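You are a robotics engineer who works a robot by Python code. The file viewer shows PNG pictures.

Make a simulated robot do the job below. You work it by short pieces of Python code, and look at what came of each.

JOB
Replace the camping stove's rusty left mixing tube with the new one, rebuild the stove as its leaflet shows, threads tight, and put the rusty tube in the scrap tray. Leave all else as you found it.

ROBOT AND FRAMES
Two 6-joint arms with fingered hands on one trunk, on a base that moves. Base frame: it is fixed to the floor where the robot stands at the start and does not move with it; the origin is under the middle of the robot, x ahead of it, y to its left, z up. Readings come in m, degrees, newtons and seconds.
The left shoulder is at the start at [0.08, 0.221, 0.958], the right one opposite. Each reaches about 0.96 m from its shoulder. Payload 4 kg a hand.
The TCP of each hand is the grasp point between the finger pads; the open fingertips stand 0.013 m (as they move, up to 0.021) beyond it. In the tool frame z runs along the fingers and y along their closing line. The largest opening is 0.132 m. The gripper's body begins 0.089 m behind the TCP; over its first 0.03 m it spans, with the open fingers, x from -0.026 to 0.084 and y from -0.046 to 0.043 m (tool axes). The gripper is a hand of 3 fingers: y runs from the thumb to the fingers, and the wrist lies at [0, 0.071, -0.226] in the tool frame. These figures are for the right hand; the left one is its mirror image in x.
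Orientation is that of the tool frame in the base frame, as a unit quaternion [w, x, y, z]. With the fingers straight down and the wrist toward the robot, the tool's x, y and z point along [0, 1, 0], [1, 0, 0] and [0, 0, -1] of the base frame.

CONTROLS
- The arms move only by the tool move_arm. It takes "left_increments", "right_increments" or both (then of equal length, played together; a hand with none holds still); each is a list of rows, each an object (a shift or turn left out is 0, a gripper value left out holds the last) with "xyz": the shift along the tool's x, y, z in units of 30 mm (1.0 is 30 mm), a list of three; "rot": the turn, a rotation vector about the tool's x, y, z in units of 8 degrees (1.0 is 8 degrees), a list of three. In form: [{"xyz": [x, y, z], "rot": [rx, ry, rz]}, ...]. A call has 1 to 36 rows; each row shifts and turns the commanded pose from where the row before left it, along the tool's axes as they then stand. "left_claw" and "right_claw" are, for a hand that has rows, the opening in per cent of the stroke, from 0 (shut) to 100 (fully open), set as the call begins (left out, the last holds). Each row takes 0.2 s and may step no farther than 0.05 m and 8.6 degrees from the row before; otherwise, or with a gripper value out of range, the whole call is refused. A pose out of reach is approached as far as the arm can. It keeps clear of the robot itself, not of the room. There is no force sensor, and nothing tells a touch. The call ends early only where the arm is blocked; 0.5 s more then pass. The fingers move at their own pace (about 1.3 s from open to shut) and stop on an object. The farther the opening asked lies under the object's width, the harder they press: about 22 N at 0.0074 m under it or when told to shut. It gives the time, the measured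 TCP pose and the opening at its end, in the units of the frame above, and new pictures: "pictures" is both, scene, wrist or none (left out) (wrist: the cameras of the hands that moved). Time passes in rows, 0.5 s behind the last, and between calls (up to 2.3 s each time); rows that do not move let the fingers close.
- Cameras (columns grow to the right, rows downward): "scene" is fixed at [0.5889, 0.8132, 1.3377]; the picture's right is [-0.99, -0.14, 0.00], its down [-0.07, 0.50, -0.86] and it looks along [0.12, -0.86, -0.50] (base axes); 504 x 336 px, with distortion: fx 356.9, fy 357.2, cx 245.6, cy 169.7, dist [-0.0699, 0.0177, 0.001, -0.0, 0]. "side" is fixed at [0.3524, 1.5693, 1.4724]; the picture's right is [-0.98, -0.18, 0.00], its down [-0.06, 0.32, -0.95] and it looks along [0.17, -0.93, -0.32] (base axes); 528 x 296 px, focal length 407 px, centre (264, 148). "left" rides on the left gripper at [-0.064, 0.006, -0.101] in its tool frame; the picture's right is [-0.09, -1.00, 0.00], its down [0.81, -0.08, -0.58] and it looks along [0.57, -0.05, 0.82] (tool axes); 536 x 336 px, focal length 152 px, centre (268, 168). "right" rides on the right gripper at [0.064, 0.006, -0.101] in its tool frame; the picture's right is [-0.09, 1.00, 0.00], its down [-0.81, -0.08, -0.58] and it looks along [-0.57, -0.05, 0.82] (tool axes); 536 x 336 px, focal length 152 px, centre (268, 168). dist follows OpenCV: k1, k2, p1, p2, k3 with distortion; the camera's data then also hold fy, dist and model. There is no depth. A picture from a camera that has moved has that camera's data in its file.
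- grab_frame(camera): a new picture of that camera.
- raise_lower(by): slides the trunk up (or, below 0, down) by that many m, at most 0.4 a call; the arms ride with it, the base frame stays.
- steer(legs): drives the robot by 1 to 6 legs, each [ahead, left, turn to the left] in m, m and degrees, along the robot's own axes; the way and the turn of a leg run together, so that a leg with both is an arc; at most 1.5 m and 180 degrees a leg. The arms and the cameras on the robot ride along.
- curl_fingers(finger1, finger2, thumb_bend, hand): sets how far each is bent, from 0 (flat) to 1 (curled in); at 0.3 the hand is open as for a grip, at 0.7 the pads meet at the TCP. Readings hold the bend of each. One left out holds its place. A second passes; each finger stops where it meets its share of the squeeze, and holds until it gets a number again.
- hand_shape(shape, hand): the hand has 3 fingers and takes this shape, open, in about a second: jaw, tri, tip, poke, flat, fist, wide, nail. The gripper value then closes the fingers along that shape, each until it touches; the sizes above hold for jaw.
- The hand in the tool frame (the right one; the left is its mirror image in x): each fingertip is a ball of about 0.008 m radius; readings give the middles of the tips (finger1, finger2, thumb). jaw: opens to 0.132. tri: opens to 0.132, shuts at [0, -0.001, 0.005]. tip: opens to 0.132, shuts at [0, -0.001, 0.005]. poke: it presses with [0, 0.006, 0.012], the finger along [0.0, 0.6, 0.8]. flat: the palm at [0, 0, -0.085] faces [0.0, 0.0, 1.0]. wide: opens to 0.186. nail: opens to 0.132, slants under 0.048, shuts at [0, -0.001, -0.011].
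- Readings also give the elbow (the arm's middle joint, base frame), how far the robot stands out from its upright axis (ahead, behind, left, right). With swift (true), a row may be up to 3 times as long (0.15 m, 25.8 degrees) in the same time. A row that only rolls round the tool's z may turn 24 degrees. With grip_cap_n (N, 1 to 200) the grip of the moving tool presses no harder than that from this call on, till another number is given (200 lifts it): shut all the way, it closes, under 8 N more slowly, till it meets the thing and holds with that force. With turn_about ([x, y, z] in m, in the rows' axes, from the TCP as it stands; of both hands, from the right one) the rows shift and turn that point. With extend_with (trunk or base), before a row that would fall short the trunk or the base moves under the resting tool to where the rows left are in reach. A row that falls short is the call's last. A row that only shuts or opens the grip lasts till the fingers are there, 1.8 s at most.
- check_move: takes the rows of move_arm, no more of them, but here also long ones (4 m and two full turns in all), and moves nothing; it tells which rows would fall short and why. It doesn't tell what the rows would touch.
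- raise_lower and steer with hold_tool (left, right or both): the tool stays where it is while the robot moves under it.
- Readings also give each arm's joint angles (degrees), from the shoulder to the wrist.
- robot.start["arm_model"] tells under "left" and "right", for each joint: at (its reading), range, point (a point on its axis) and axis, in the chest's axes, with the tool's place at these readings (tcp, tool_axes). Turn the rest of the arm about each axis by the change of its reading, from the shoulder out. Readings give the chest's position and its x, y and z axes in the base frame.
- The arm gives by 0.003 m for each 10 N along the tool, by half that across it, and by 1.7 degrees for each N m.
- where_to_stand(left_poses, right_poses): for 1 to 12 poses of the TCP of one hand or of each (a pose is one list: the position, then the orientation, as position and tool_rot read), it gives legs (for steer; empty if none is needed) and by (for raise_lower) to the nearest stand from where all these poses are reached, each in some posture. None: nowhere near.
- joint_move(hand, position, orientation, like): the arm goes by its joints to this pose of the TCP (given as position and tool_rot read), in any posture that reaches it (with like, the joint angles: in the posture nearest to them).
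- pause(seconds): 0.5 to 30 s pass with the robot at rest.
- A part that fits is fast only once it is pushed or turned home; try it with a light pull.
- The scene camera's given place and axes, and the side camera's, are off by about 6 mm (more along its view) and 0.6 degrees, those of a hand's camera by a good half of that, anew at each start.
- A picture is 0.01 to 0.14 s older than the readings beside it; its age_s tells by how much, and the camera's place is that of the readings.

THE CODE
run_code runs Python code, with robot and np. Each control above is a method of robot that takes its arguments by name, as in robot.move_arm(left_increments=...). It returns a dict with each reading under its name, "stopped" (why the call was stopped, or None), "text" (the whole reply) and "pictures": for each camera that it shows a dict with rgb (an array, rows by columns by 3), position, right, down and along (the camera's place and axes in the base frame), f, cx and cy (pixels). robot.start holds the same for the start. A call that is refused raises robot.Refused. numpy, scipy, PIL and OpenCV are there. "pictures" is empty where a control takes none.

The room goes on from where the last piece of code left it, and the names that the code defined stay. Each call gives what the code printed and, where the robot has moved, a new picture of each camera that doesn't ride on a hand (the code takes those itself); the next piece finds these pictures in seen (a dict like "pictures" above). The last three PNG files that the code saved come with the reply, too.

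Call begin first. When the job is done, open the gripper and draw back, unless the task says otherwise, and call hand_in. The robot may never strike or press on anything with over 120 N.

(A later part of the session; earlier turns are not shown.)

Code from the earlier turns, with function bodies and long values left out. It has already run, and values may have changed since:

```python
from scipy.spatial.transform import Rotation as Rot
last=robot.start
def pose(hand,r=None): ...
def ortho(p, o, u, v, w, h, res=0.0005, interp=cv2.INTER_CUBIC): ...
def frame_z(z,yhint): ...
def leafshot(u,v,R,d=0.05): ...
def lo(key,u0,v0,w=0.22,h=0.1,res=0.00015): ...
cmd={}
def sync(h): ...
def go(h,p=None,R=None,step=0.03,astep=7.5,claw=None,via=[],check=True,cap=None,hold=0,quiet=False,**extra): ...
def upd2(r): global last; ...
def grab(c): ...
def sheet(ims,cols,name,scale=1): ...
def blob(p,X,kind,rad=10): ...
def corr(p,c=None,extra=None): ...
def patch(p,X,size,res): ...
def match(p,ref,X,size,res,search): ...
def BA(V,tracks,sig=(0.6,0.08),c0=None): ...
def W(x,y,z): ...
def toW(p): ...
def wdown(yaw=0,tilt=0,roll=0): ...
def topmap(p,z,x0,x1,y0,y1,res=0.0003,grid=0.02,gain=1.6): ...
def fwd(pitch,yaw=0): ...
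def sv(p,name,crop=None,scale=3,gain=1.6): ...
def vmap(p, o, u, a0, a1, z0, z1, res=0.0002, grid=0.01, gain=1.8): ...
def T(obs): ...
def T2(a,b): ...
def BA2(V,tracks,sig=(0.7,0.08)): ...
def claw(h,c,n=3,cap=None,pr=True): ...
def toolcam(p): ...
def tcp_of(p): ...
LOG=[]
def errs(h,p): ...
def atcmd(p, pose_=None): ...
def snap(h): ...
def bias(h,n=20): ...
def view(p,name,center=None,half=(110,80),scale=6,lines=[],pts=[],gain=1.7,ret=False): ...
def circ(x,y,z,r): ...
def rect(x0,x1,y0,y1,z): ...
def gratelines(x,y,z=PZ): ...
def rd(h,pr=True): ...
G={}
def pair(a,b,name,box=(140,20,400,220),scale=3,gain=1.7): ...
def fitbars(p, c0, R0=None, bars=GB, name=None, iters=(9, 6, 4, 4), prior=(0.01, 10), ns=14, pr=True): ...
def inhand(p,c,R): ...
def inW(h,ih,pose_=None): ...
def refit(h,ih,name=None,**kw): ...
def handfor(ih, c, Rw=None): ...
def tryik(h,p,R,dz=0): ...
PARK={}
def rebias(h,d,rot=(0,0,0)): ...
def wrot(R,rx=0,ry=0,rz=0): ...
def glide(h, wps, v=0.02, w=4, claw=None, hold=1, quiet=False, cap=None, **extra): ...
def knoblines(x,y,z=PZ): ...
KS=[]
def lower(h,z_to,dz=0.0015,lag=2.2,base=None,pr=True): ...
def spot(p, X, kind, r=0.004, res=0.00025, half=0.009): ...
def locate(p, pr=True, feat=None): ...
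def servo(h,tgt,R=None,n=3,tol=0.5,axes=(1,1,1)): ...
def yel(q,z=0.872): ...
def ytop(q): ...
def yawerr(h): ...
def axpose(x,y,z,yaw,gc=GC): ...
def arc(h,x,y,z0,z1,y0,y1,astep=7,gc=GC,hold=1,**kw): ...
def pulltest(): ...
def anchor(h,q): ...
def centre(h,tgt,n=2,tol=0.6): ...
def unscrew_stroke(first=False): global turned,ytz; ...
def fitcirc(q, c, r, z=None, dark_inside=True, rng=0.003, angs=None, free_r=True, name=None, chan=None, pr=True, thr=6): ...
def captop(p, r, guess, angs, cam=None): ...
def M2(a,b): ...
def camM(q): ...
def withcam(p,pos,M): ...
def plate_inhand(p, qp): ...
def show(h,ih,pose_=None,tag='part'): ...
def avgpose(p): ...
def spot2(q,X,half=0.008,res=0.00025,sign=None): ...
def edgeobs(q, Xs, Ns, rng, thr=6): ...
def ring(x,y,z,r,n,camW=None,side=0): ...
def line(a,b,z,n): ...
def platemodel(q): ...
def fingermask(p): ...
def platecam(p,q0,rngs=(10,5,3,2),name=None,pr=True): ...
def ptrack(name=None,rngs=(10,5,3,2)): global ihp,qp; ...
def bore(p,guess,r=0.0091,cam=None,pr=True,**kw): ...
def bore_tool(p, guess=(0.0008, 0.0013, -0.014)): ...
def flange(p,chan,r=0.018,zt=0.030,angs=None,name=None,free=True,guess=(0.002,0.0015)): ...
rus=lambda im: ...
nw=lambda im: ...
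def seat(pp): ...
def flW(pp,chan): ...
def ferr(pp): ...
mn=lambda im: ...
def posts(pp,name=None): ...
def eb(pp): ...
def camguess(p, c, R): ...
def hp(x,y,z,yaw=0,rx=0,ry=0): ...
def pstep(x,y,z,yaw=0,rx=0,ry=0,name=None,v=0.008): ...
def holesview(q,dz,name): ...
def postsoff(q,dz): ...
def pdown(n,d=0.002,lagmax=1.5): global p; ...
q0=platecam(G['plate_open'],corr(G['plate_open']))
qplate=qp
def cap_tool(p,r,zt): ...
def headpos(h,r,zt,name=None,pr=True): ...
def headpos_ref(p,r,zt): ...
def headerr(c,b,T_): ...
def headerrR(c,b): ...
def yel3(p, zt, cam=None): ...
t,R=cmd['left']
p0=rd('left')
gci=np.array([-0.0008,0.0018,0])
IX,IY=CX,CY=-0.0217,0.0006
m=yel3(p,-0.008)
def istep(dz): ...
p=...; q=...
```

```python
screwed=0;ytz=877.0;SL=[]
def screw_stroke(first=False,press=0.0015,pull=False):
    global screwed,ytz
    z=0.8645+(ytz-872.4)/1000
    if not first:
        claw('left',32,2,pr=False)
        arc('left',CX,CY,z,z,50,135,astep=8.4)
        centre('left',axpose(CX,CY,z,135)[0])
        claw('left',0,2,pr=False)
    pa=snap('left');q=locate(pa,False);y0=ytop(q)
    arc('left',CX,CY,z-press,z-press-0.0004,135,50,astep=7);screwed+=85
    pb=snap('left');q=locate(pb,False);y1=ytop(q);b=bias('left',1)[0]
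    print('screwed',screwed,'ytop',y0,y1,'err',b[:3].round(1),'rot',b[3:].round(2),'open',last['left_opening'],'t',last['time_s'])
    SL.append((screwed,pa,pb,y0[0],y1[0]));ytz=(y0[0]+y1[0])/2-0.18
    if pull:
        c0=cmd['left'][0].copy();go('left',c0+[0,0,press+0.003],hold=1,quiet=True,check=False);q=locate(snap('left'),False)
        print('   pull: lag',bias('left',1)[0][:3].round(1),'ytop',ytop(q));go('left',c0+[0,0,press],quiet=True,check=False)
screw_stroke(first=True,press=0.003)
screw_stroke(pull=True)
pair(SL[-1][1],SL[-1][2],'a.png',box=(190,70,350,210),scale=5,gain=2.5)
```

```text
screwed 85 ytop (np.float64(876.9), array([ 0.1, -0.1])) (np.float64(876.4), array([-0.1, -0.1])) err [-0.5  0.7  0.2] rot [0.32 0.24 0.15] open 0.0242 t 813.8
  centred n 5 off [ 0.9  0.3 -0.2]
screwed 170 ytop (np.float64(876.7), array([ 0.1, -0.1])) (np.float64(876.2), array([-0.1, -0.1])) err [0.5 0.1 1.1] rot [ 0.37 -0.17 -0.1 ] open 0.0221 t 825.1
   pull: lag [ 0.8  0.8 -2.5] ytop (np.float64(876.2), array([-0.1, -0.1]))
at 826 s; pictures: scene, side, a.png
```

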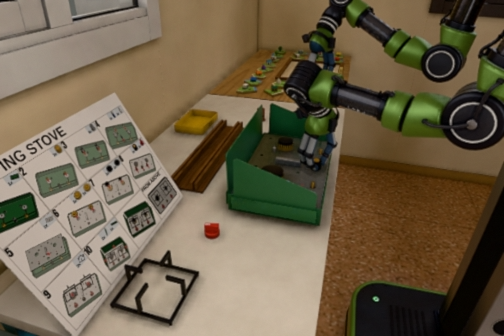

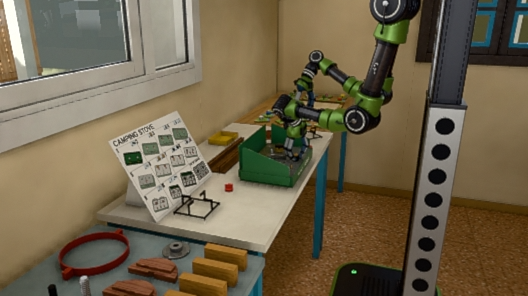

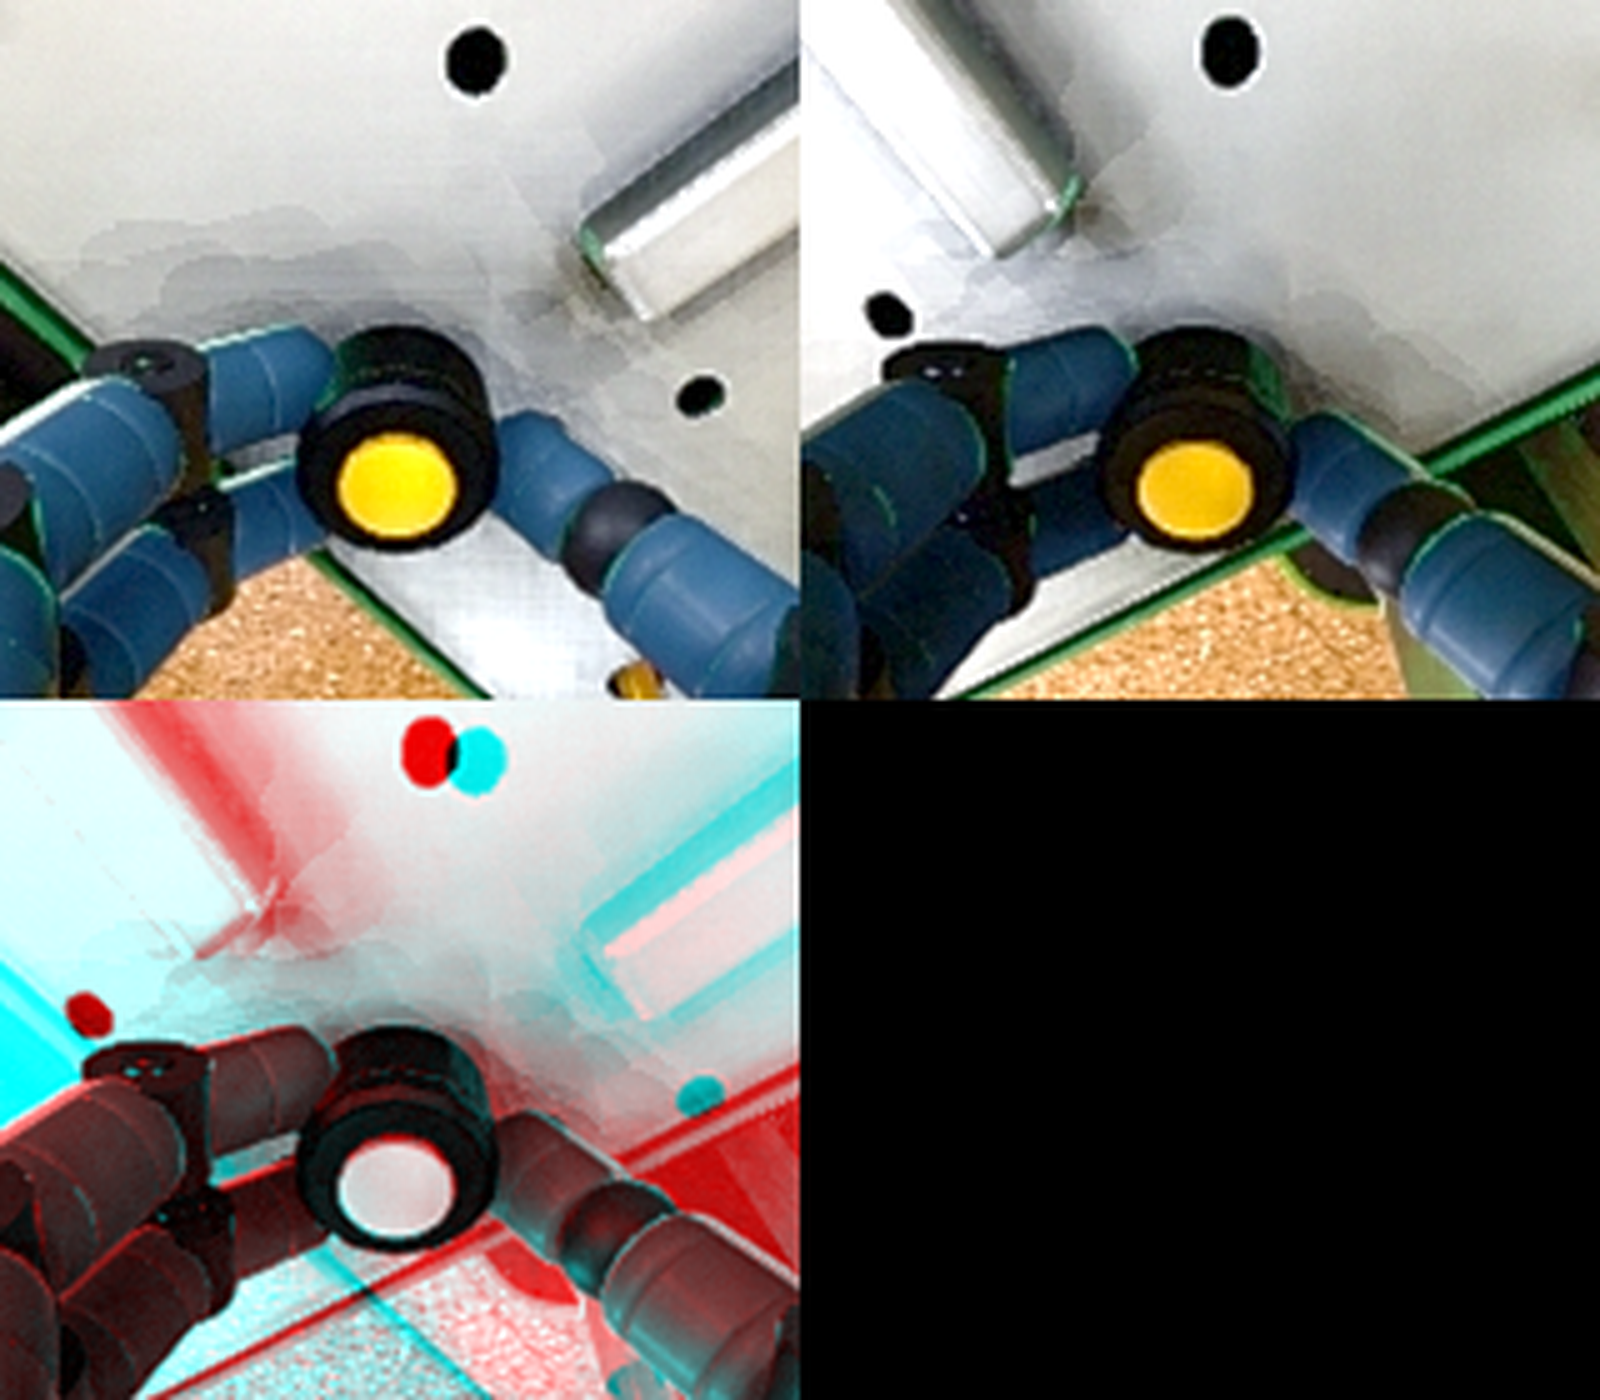

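```python
for i in range(9): screw_stroke(press=0.001)
sv(SL[-1][2],'a.png',crop=(170,60,370,220),scale=6,gain=2)
```

```text
centred n 5 off [ 0.3 -0.2  0.2]
screwed 255 ytop (np.float64(876.3), array([ 0.1, -0.1])) (np.float64(875.7), array([-0.1, -0.1])) err [ 1.4 -0.3 -1.2] rot [ 0.25 -0.06 -0.06] open 0.0244 t 836.6
  centred n 5 off [ 0.5 -0.5  0.1]
screwed 340 ytop (np.float64(876.0), array([ 0.1, -0.1])) (np.float64(875.3), array([-0.1, -0.1])) err [ 1.3  0.7 -0.5] rot [ 0.31 -0.24 -0.11] open 0.0231 t 846.4
  centred n 5 off [ 0.5  0.1 -0.4]
screwed 425 ytop (np.float64(875.7), array([ 0.1, -0.1])) (np.float64(875.1), array([-0.1, -0.2])) err [ 1.3 -0.3  0.7] rot [ 0.34 -0.08 -0.15] open 0.0239 t 856.9
  centred n 5 off [-0.3 -0.3 -0.4]
screwed 510 ytop (np.float64(875.3), array([ 0.2, -0.1])) (np.float64(874.8), array([-0.1, -0.1])) err [ 1.4 -0.8  0.2] rot [ 0.35 -0.03 -0.18] open 0.0244 t 867.1
  centred n 5 off [ 0.3 -0.5  0.1]
screwed 595 ytop (np.float64(875.0), array([ 0.1, -0.1])) (np.float64(874.3), array([-0.1, -0.1])) err [0.6 0.4 0.6] rot [ 0.19 -0.23 -0.15] open 0.0235 t 876.5
  centred n 5 off [ 0.4 -0.3  0.2]
screwed 680 ytop (np.float64(874.5), array([ 0.1, -0.1])) (np.float64(874.0), array([-0.1, -0.2])) err [ 0.8 -0.1 -1.1] rot [ 0.24 -0.06 -0.05] open 0.0215 t 886.3
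  centred n 5 off [-0.4  0.4 -0.1]
screwed 765 ytop (np.float64(874.2), array([ 0.2, -0.1])) (np.float64(873.5), array([-0.2, -0.2])) err [ 0.5 -0.1 -1.3] rot [ 0.04 -0.03 -0.16] open 0.0244 t 895.5
  centred n 5 off [ 0.1 -0.1 -0.3]
screwed 850 ytop (np.float64(873.9), array([ 0.1, -0.1])) (np.float64(873.4), array([-0.2, -0.2])) err [-0.2 -0.7 -1. ] rot [ 0.29  0.06 -0.17] open 0.0238 t 906.1
  centred n 5 off [-0.1  0.3  0.2]
screwed 935 ytop (np.float64(873.5), array([ 0.1, -0.1])) (np.float64(872.8), array([-0.1, -0.1])) err [ 1.4 -0.5 -0.8] rot [ 0.2  -0.24 -0.15] open 0.0232 t 916.0
at 916 s; pictures: scene, side, a.png
```

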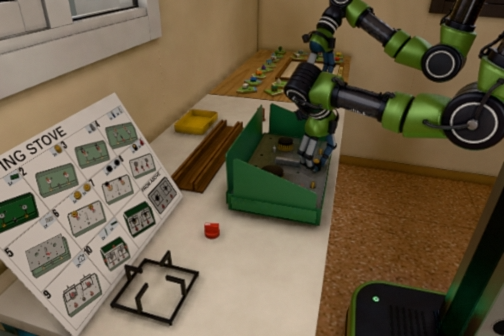

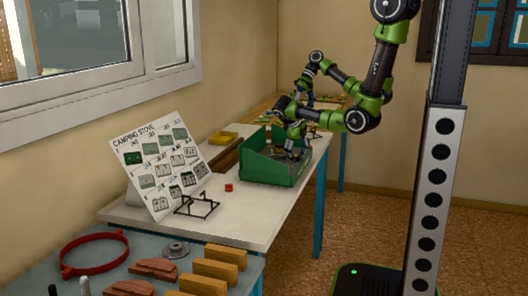

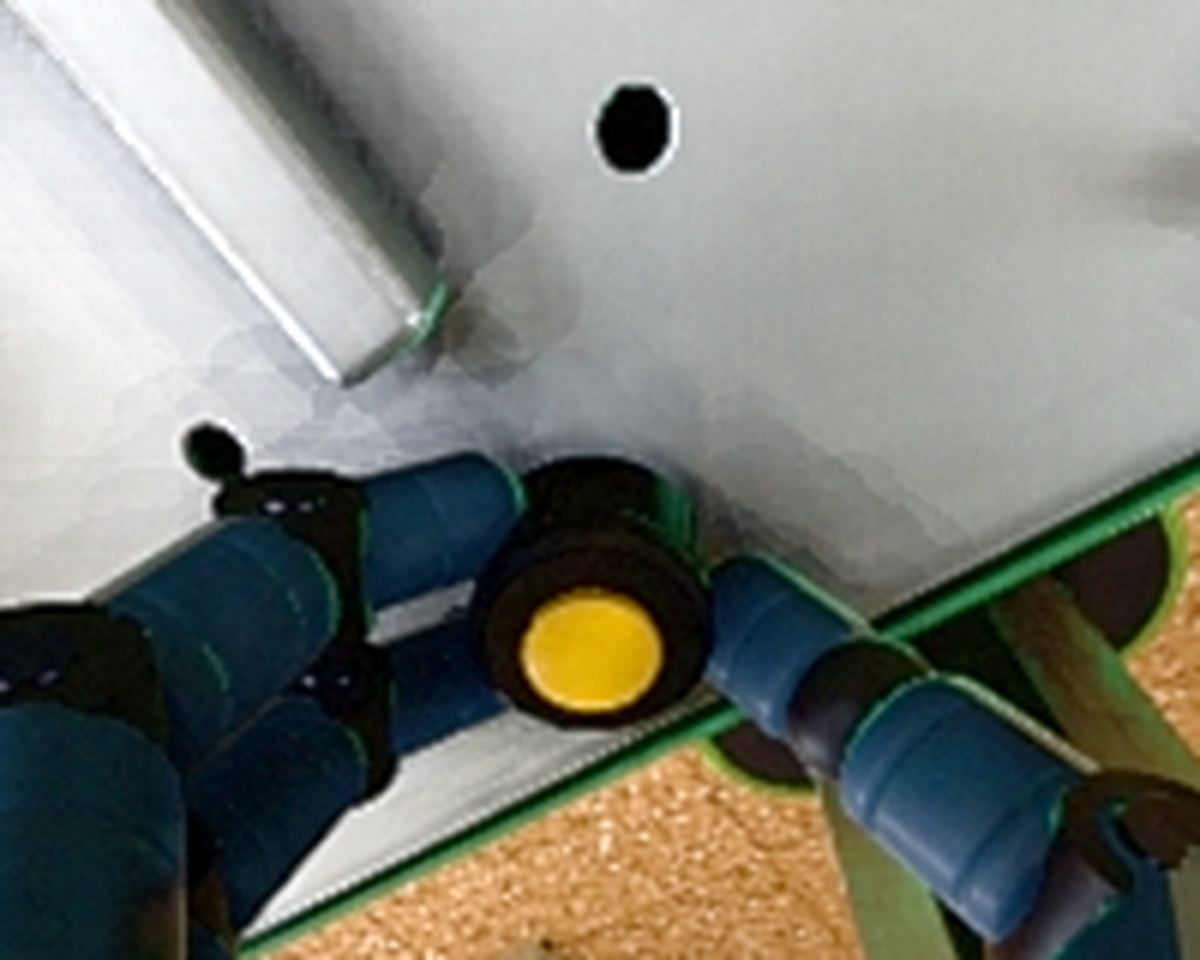

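```python
def fine_stroke(press=0.0007,ends=(115,95,80,65,50)):
    global screwed,ytz
    z=0.8645+(max(ytz,872.4)-872.4)/1000
    claw('left',32,2,pr=False);arc('left',CX,CY,z,z,cur_yaw[0],135,astep=8.4)
    centre('left',axpose(CX,CY,z,135)[0]);claw('left',0,2,pr=False)
    pa=snap('left');q=locate(pa,False);print(' start ytop',ytop(q),'rot',bias('left',1)[0][3:].round(2),'open',last['left_opening']);y=135;ps=[pa]
    for e in ends:
        arc('left',CX,CY,z-press,z-press,y,e,astep=5);screwed+=y-e;y=e;cur_yaw[0]=e
        pb=snap('left');q=locate(pb,False);b=bias('left',1)[0];ps.append(pb)
        print('  screwed',screwed,'yaw',e,'ytop',ytop(q),'err',b[:3].round(1),'rot',b[3:].round(2),'open',last['left_opening'],'tips',(pb['tips'][:,:2]*1000).round(1).tolist())
    ytz=ytop(q)[0]+0.1;return ps
cur_yaw=[50]
ps=fine_stroke();ps2=fine_stroke()
sheet([(255*np.clip(x['rgb'][110:200,220:320]/255*4,0,1)**0.6).astype(np.uint8) for x in ps+ps2],6,'a.png',2.7)
```

```text
centred n 5 off [-0.2 -0.3  0.2]
 start ytop (np.float64(873.0), array([ 0.1, -0.1])) rot [ 0.32 -0.04 -0.19] open 0.0254
  screwed 955 yaw 115 ytop (np.float64(873.2), array([ 0. , -0.1])) err [ 0.6 -0.7 -0.4] rot [ 0.25 -0.24 -0.04] open 0.0241 tips [[-12.4, 20.4], [12.4, 17.3], [0.1, -19.6]]
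  screwed 975 yaw 95 ytop (np.float64(872.9), array([ 0. , -0.1])) err [ 0.7 -1.4 -0.1] rot [ 0.4   0.17 -0.22] open 0.0239 tips [[-12.4, 20.4], [12.4, 17.3], [0.1, -19.6]]
  screwed 990 yaw 80 ytop (np.float64(872.9), array([-0. , -0.2])) err [ 0.5 -1.5 -0.3] rot [ 0.32  0.04 -0.01] open 0.0239 tips [[-12.4, 20.4], [12.7, 18.2], [0.1, -19.6]]
  screwed 1005 yaw 65 ytop (np.float64(872.8), array([-0.1, -0.2])) err [ 0.4 -0.3 -1. ] rot [ 0.47 -0.09 -0.05] open 0.0235 tips [[-12.4, 20.4], [12.7, 18.2], [0.1, -19.6]]
  screwed 1020 yaw 50 ytop (np.float64(872.6), array([-0.1, -0.2])) err [ 0.7 -1.  -1.5] rot [ 0.2  -0.16 -0.02] open 0.0237 tips [[-12.3, 19.1], [12.9, 16.9], [0.1, -19.6]]
  centred n 5 off [-0.3 -0.1 -0.2]
 start ytop (np.float64(872.9), array([ 0.1, -0.1])) rot [ 0.26  0.21 -0.28] open 0.0237
  screwed 1040 yaw 115 ytop (np.float64(872.8), array([ 0., -0.])) err [ 0.2 -0.2 -0.4] rot [0.45 0.09 0.15] open 0.0238 tips [[-11.5, 19.4], [12.3, 16.2], [0.0, -19.6]]
  screwed 1060 yaw 95 ytop (np.float64(872.6), array([ 0., -0.])) err [ 0.5 -1.2 -0.9] rot [ 0.16 -0.12  0.04] open 0.0238 tips [[-11.5, 19.4], [12.3, 16.2], [0.0, -19.6]]
  screwed 1075 yaw 80 ytop (np.float64(872.7), array([-0. , -0.1])) err [-0.2 -0.1 -0.3] rot [ 0.46 -0.27  0.16] open 0.0237 tips [[-11.5, 19.4], [12.3, 16.2], [0.0, -19.6]]
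  screwed 1090 yaw 65 ytop (np.float64(872.6), array([-0. , -0.1])) err [-0.4 -0.2 -0.9] rot [ 0.32 -0.1   0.13] open 0.0235 tips [[-11.5, 19.4], [12.3, 16.2], [-0.3, -19.2]]
  screwed 1105 yaw 50 ytop (np.float64(872.3), array([-0.1, -0.1])) err [ 0.4 -0.  -0.6] rot [ 0.33 -0.34  0.15] open 0.023 tips [[-11.5, 19.4], [12.3, 16.2], [-0.3, -19.2]]
at 943 s; pictures: scene, side, a.png
```

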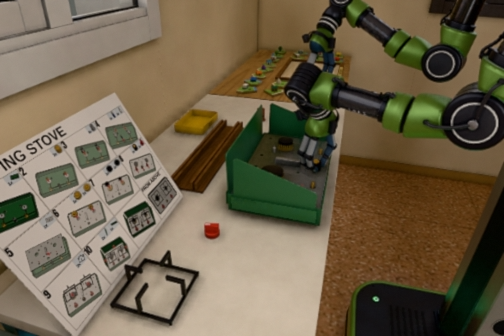

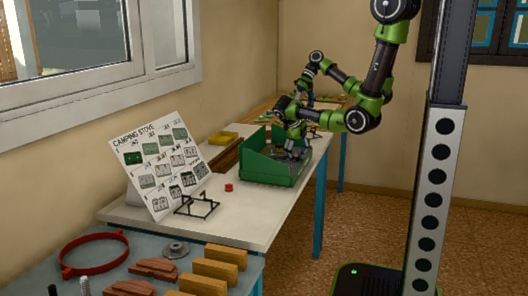

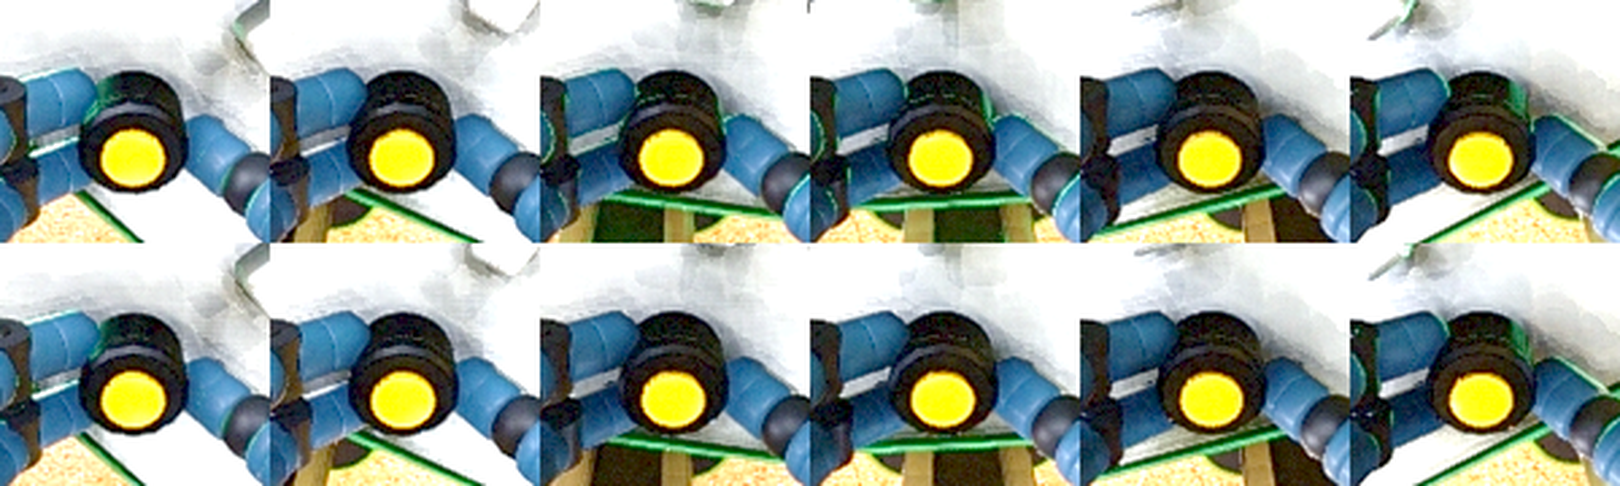

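```python
ps3=fine_stroke();ps4=fine_stroke()
sheet([(255*np.clip(x['rgb'][110:200,220:320]/255*4,0,1)**0.6).astype(np.uint8) for x in ps3+ps4],6,'a.png',2.7)
```

```text
centred n 5 off [ 0.3 -0.2 -0.6]
 start ytop (np.float64(872.4), array([ 0.1, -0.1])) rot [ 0.48 -0.15 -0.19] open 0.0227
  screwed 1125 yaw 115 ytop (np.float64(872.6), array([ 0. , -0.1])) err [ 1.3 -0.5 -1.4] rot [ 0.41 -0.26  0.43] open 0.0226 tips [[-12.6, 17.9], [11.3, 16.8], [-0.1, -19.5]]
  screwed 1145 yaw 95 ytop (np.float64(872.5), array([ 0., -0.])) err [ 0.5 -1.7 -0.8] rot [ 0.24 -0.36  0.44] open 0.0226 tips [[-12.3, 18.8], [11.3, 16.8], [-0.1, -19.5]]
  screwed 1160 yaw 80 ytop (np.float64(872.6), array([-0. , -0.1])) err [-0.2 -0.8 -1.4] rot [ 0.17 -0.24  0.41] open 0.0226 tips [[-12.3, 18.8], [12.0, 15.7], [0.4, -19.8]]
  screwed 1175 yaw 65 ytop (np.float64(872.2), array([-0. , -0.1])) err [-2.1  1.8 -1. ] rot [0.36 0.19 0.65] open 0.0231 tips [[-12.2, 19.6], [12.2, 13.4], [1.0, -19.1]]
  screwed 1190 yaw 50 ytop (np.float64(872.3), array([-0.1, -0.2])) err [-2.1  2.8 -0.3] rot [0.28 0.07 0.96] open 0.0229 tips [[-12.2, 19.6], [11.5, 11.4], [1.0, -19.1]]
  centred n 5 off [-0.5 -0.5 -0.1]
 start ytop (np.float64(872.5), array([ 0., -0.])) rot [0.31 0.01 0.15] open 0.0237
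  screwed 1210 yaw 115 ytop (np.float64(872.5), array([ 0., -0.])) err [-0.6 -2.  -1.4] rot [ 0.19 -0.14  0.78] open 0.0236 tips [[-12.4, 20.4], [12.4, 15.3], [-0.3, -19.1]]
  screwed 1230 yaw 95 ytop (np.float64(872.4), array([ 0. , -0.1])) err [-4.8 -1.6  0.5] rot [0.24 0.22 0.48] open 0.0223 tips [[-12.0, 21.6], [12.6, 9.4], [-0.2, -17.9]]
  screwed 1245 yaw 80 ytop (np.float64(872.3), array([-0., -0.])) err [-6.5 -0.  -0.7] rot [0.38 0.08 0.52] open 0.0227 tips [[-12.8, 21.7], [11.9, 8.6], [-0.4, -17.7]]
  screwed 1260 yaw 65 ytop (np.float64(872.1), array([-0.1, -0.2])) err [-4.8  1.3 -1.3] rot [0.43 0.05 0.58] open 0.0217 tips [[-12.8, 21.7], [11.9, 8.6], [0.1, -16.4]]
  screwed 1275 yaw 50 ytop (np.float64(872.3), array([-0.1, -0.2])) err [-6.6  2.5 -0.7] rot [0.49 0.16 0.83] open 0.0221 tips [[-12.4, 22.8], [11.6, 8.9], [0.1, -16.4]]
at 970 s; pictures: scene, side, a.png
```

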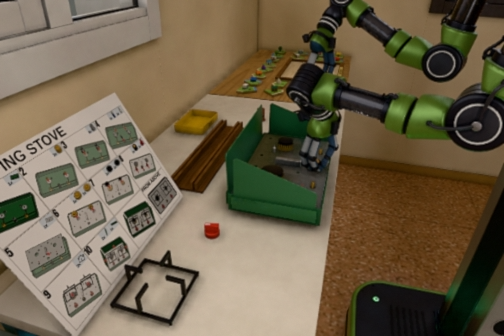

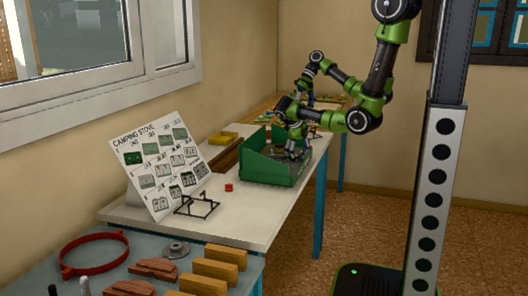

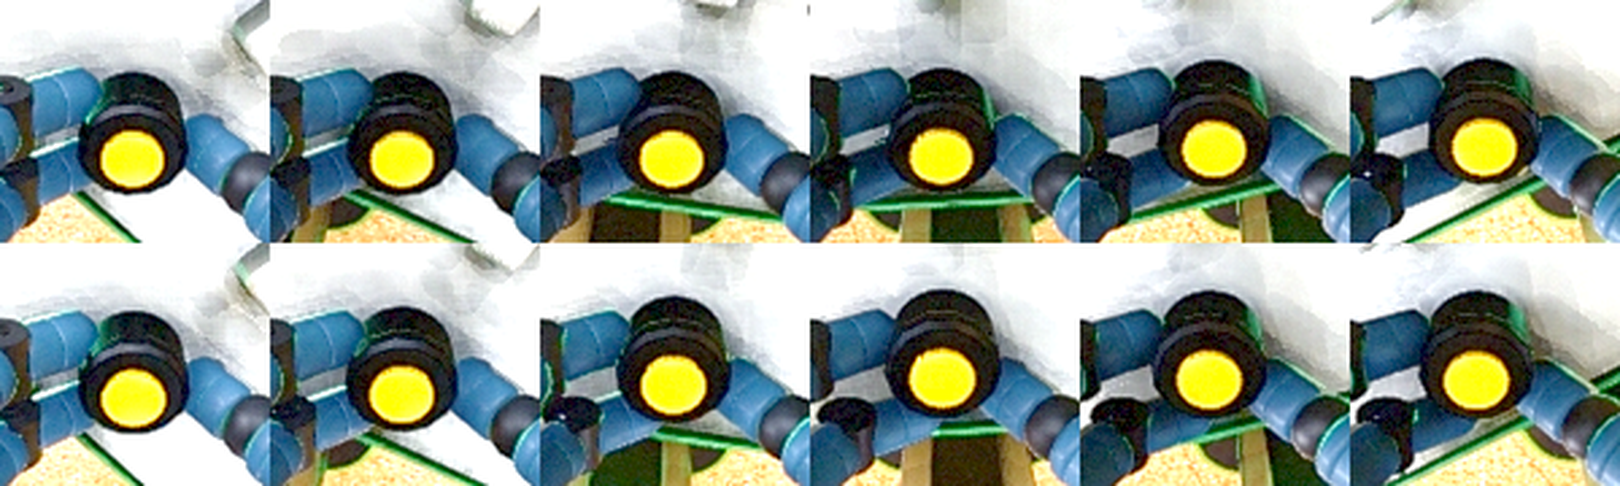

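```python
claw('left',36,3)
p=rd('left');q=locate(p);print(ytop(q))
anchor('left',q)
go('left',cmd['left'][0]+[0,0,0.04],step=0.012,hold=1,quiet=True,check=False)
go('left',W(0.0,0.04,0.93),wdown(90),hold=1,quiet=True)
p=rd('left');q=locate(p);print(ytop(q))
print('reading vs plate',((toW(avgpose(p)[0])-toW(q['tcp'][0]))*1000).round(1),np.degrees(Rot.from_matrix(avgpose(p)[1]@q['tcp'][1].T).as_rotvec()).round(2))
sv(p,'a.png',gain=1.8)
s=grab('scene');s0=robot.start['pictures']['scene'];pair(s0,s,'b.png',box=(200,80,360,240),scale=4.5,gain=1.3)
```

```text
left claw 36 open 0.0475 tips [[-12.1, 32.0, 4.9], [12.5, 32.6, 4.9], [0.6, -33.0, 3.9]] bend [0.56, 0.56, 0.56] t 972.1
 cmd [-23.1   0.1 863.8] err [-0.7 -0.8 -0.9] rot [ 0.28  0.22 -0.01] open 0.0475 chest z 1.4767 t 972.1
  loc n 3 tcp [-25.1  -1.5 863.5] shift [-0.64 -1.15  0.98  0.01  0.01  0.21] res 0.15
(np.float64(872.3), array([-0.1, -0.2]))
 cmd [ -0.  40. 930.] err [ 2.5  1.  -1.4] rot [0.31 0.19 0.01] open 0.0468 chest z 1.4767 t 975.1
  loc n 6 tcp [  0.8  41.3 928.6] shift [-1.58  0.6   0.38 -0.04  0.03  0.04] res 0.37
(np.float64(868.8), array([-0.6,  1.1]))
reading vs plate [ 1.7 -0.2 -0. ] [ 0.06  0.03 -0.08]
at 975 s; pictures: scene, side, a.png, b.png
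```

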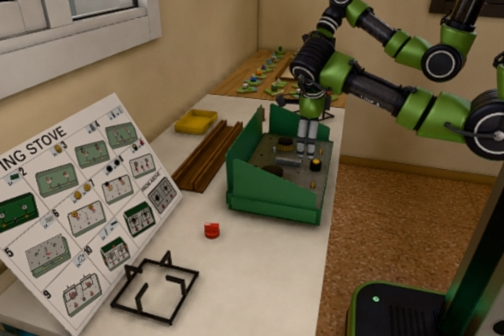

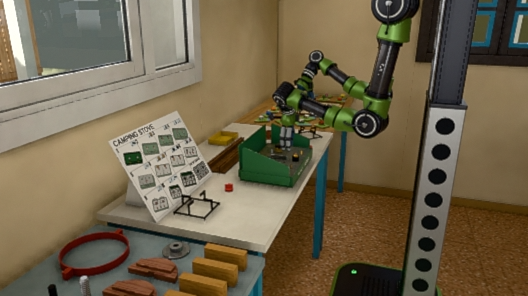

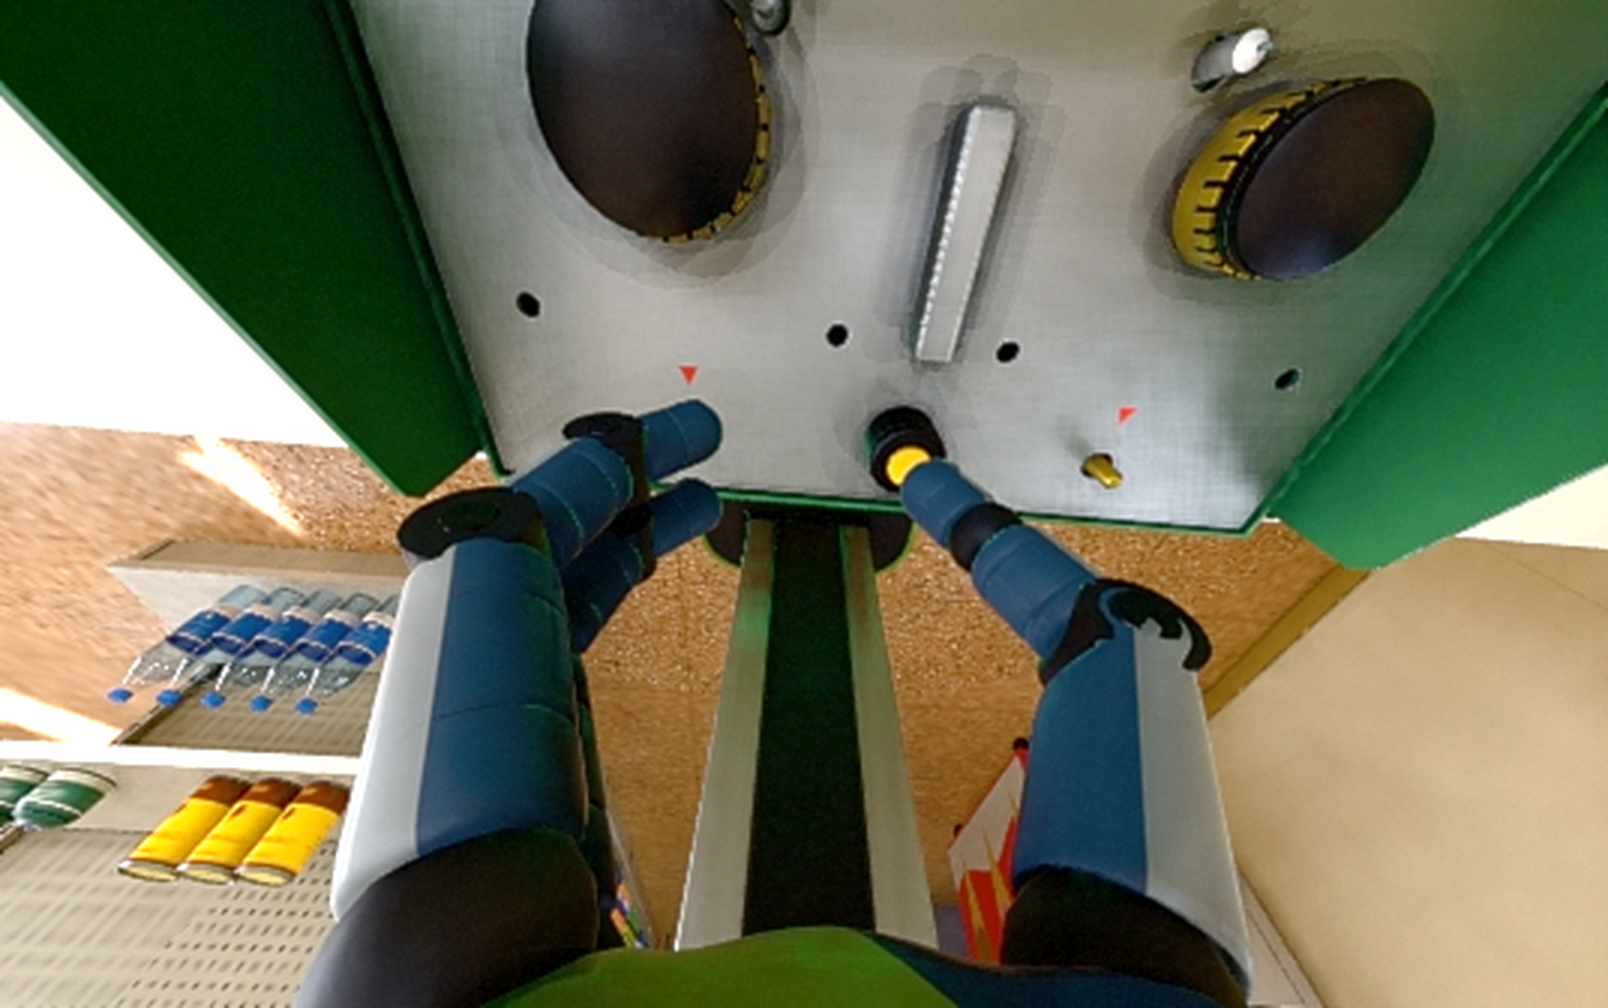

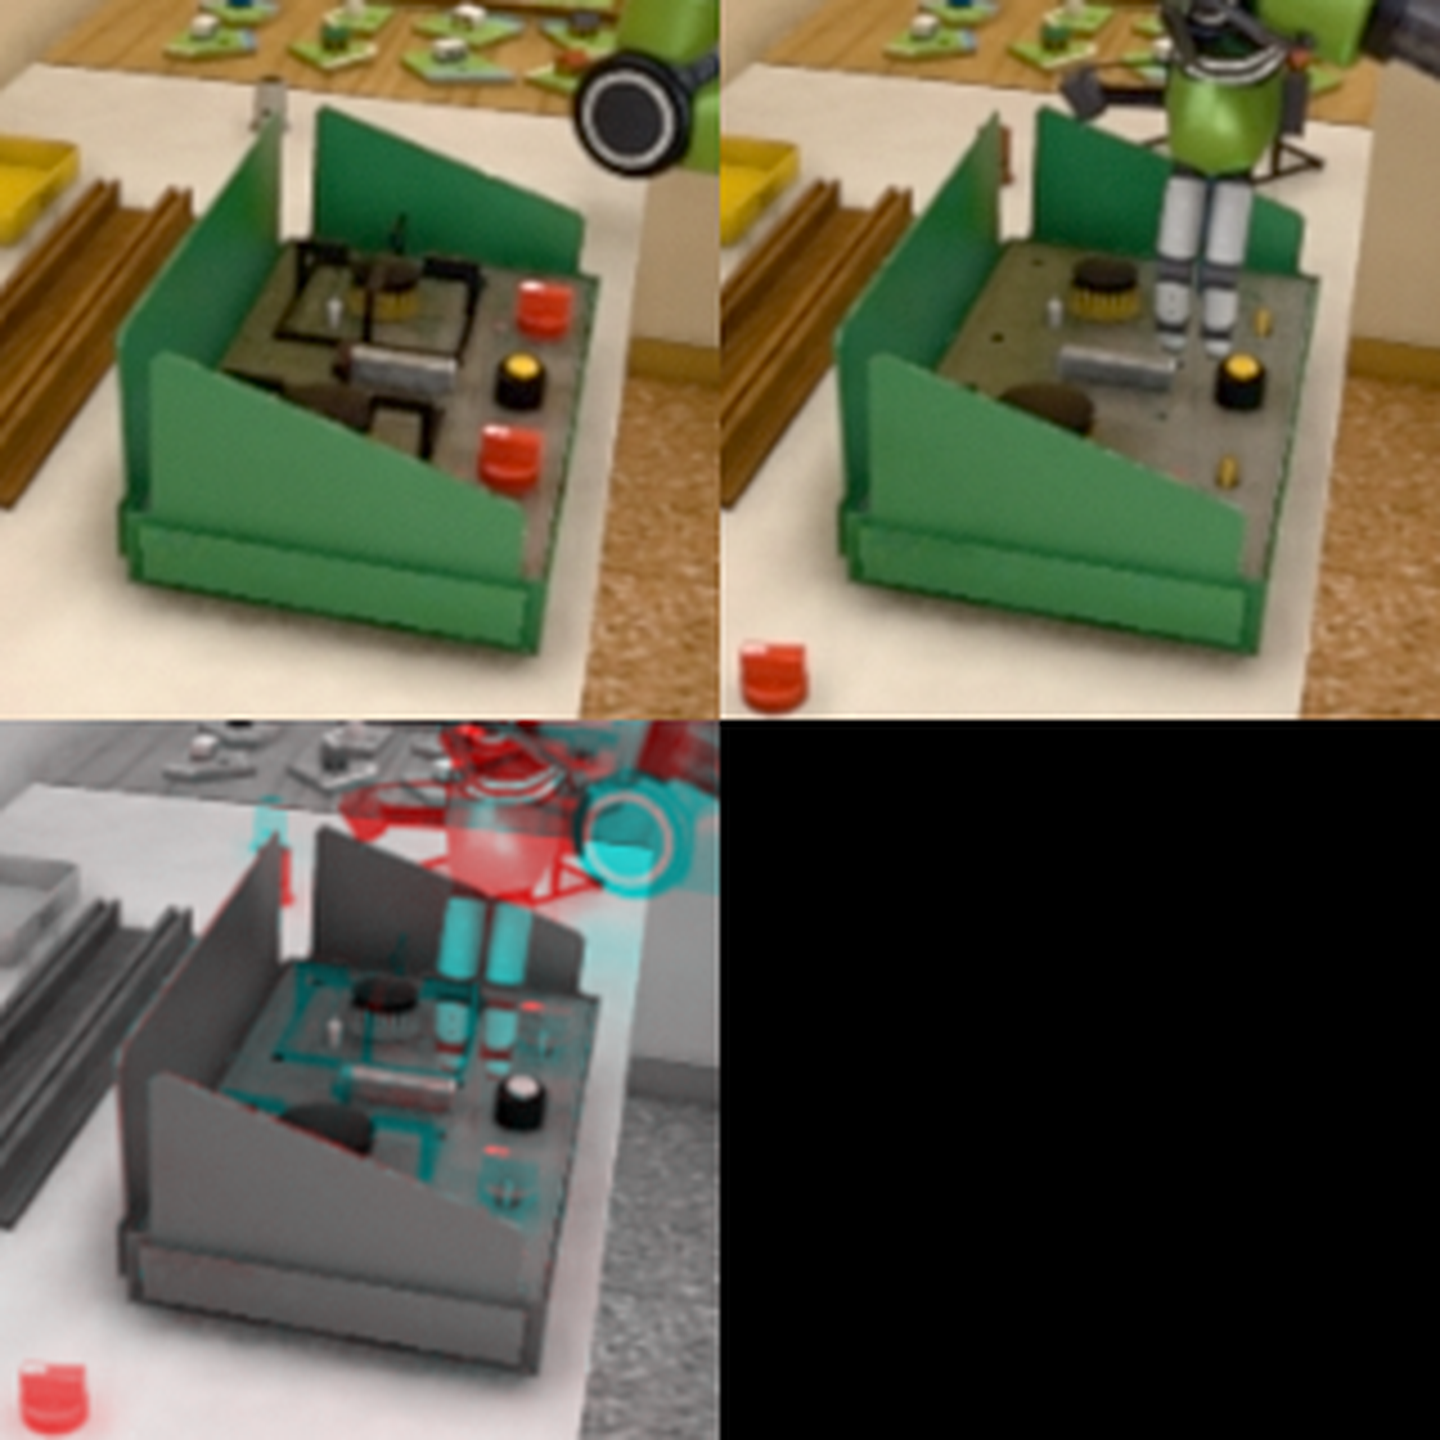

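```python
pK,RK=PARK['knobL']
anchor('left',{'tcp':avgpose(p)})
glide('left',[(W(0.02,0.08,0.99),wdown(95)),(W(0.15,0.26,0.995),RK),(pK+[0,0,0.10],RK),(pK+[0,0,0.04],RK)],v=0.025,w=5,claw=24)
p=rd('left')
sv(p,'a.png')
ims=[(255*np.clip(x['rgb'][70:210,190:350]/255*1.8,0,1)**0.7).astype(np.uint8) for x in [G['knobL_open'],G['knobL0']]+KS+[G['knobL_park'],p]]
sheet(ims,3,'b.png',3.3)
```

```text
left at [0.7392 0.2005 0.8648] err mm [-1.1  0.7  1.3] rot err [ 0.1 -0.1  0. ] open 0.0308 t 979.8
 cmd [170.  270.  863.5] err [-1.2  0.9  1.3] rot [ 0.24 -0.12  0.02] open 0.0308 chest z 1.4783 t 979.8
at 980 s; pictures: scene, side, a.png, b.png
```

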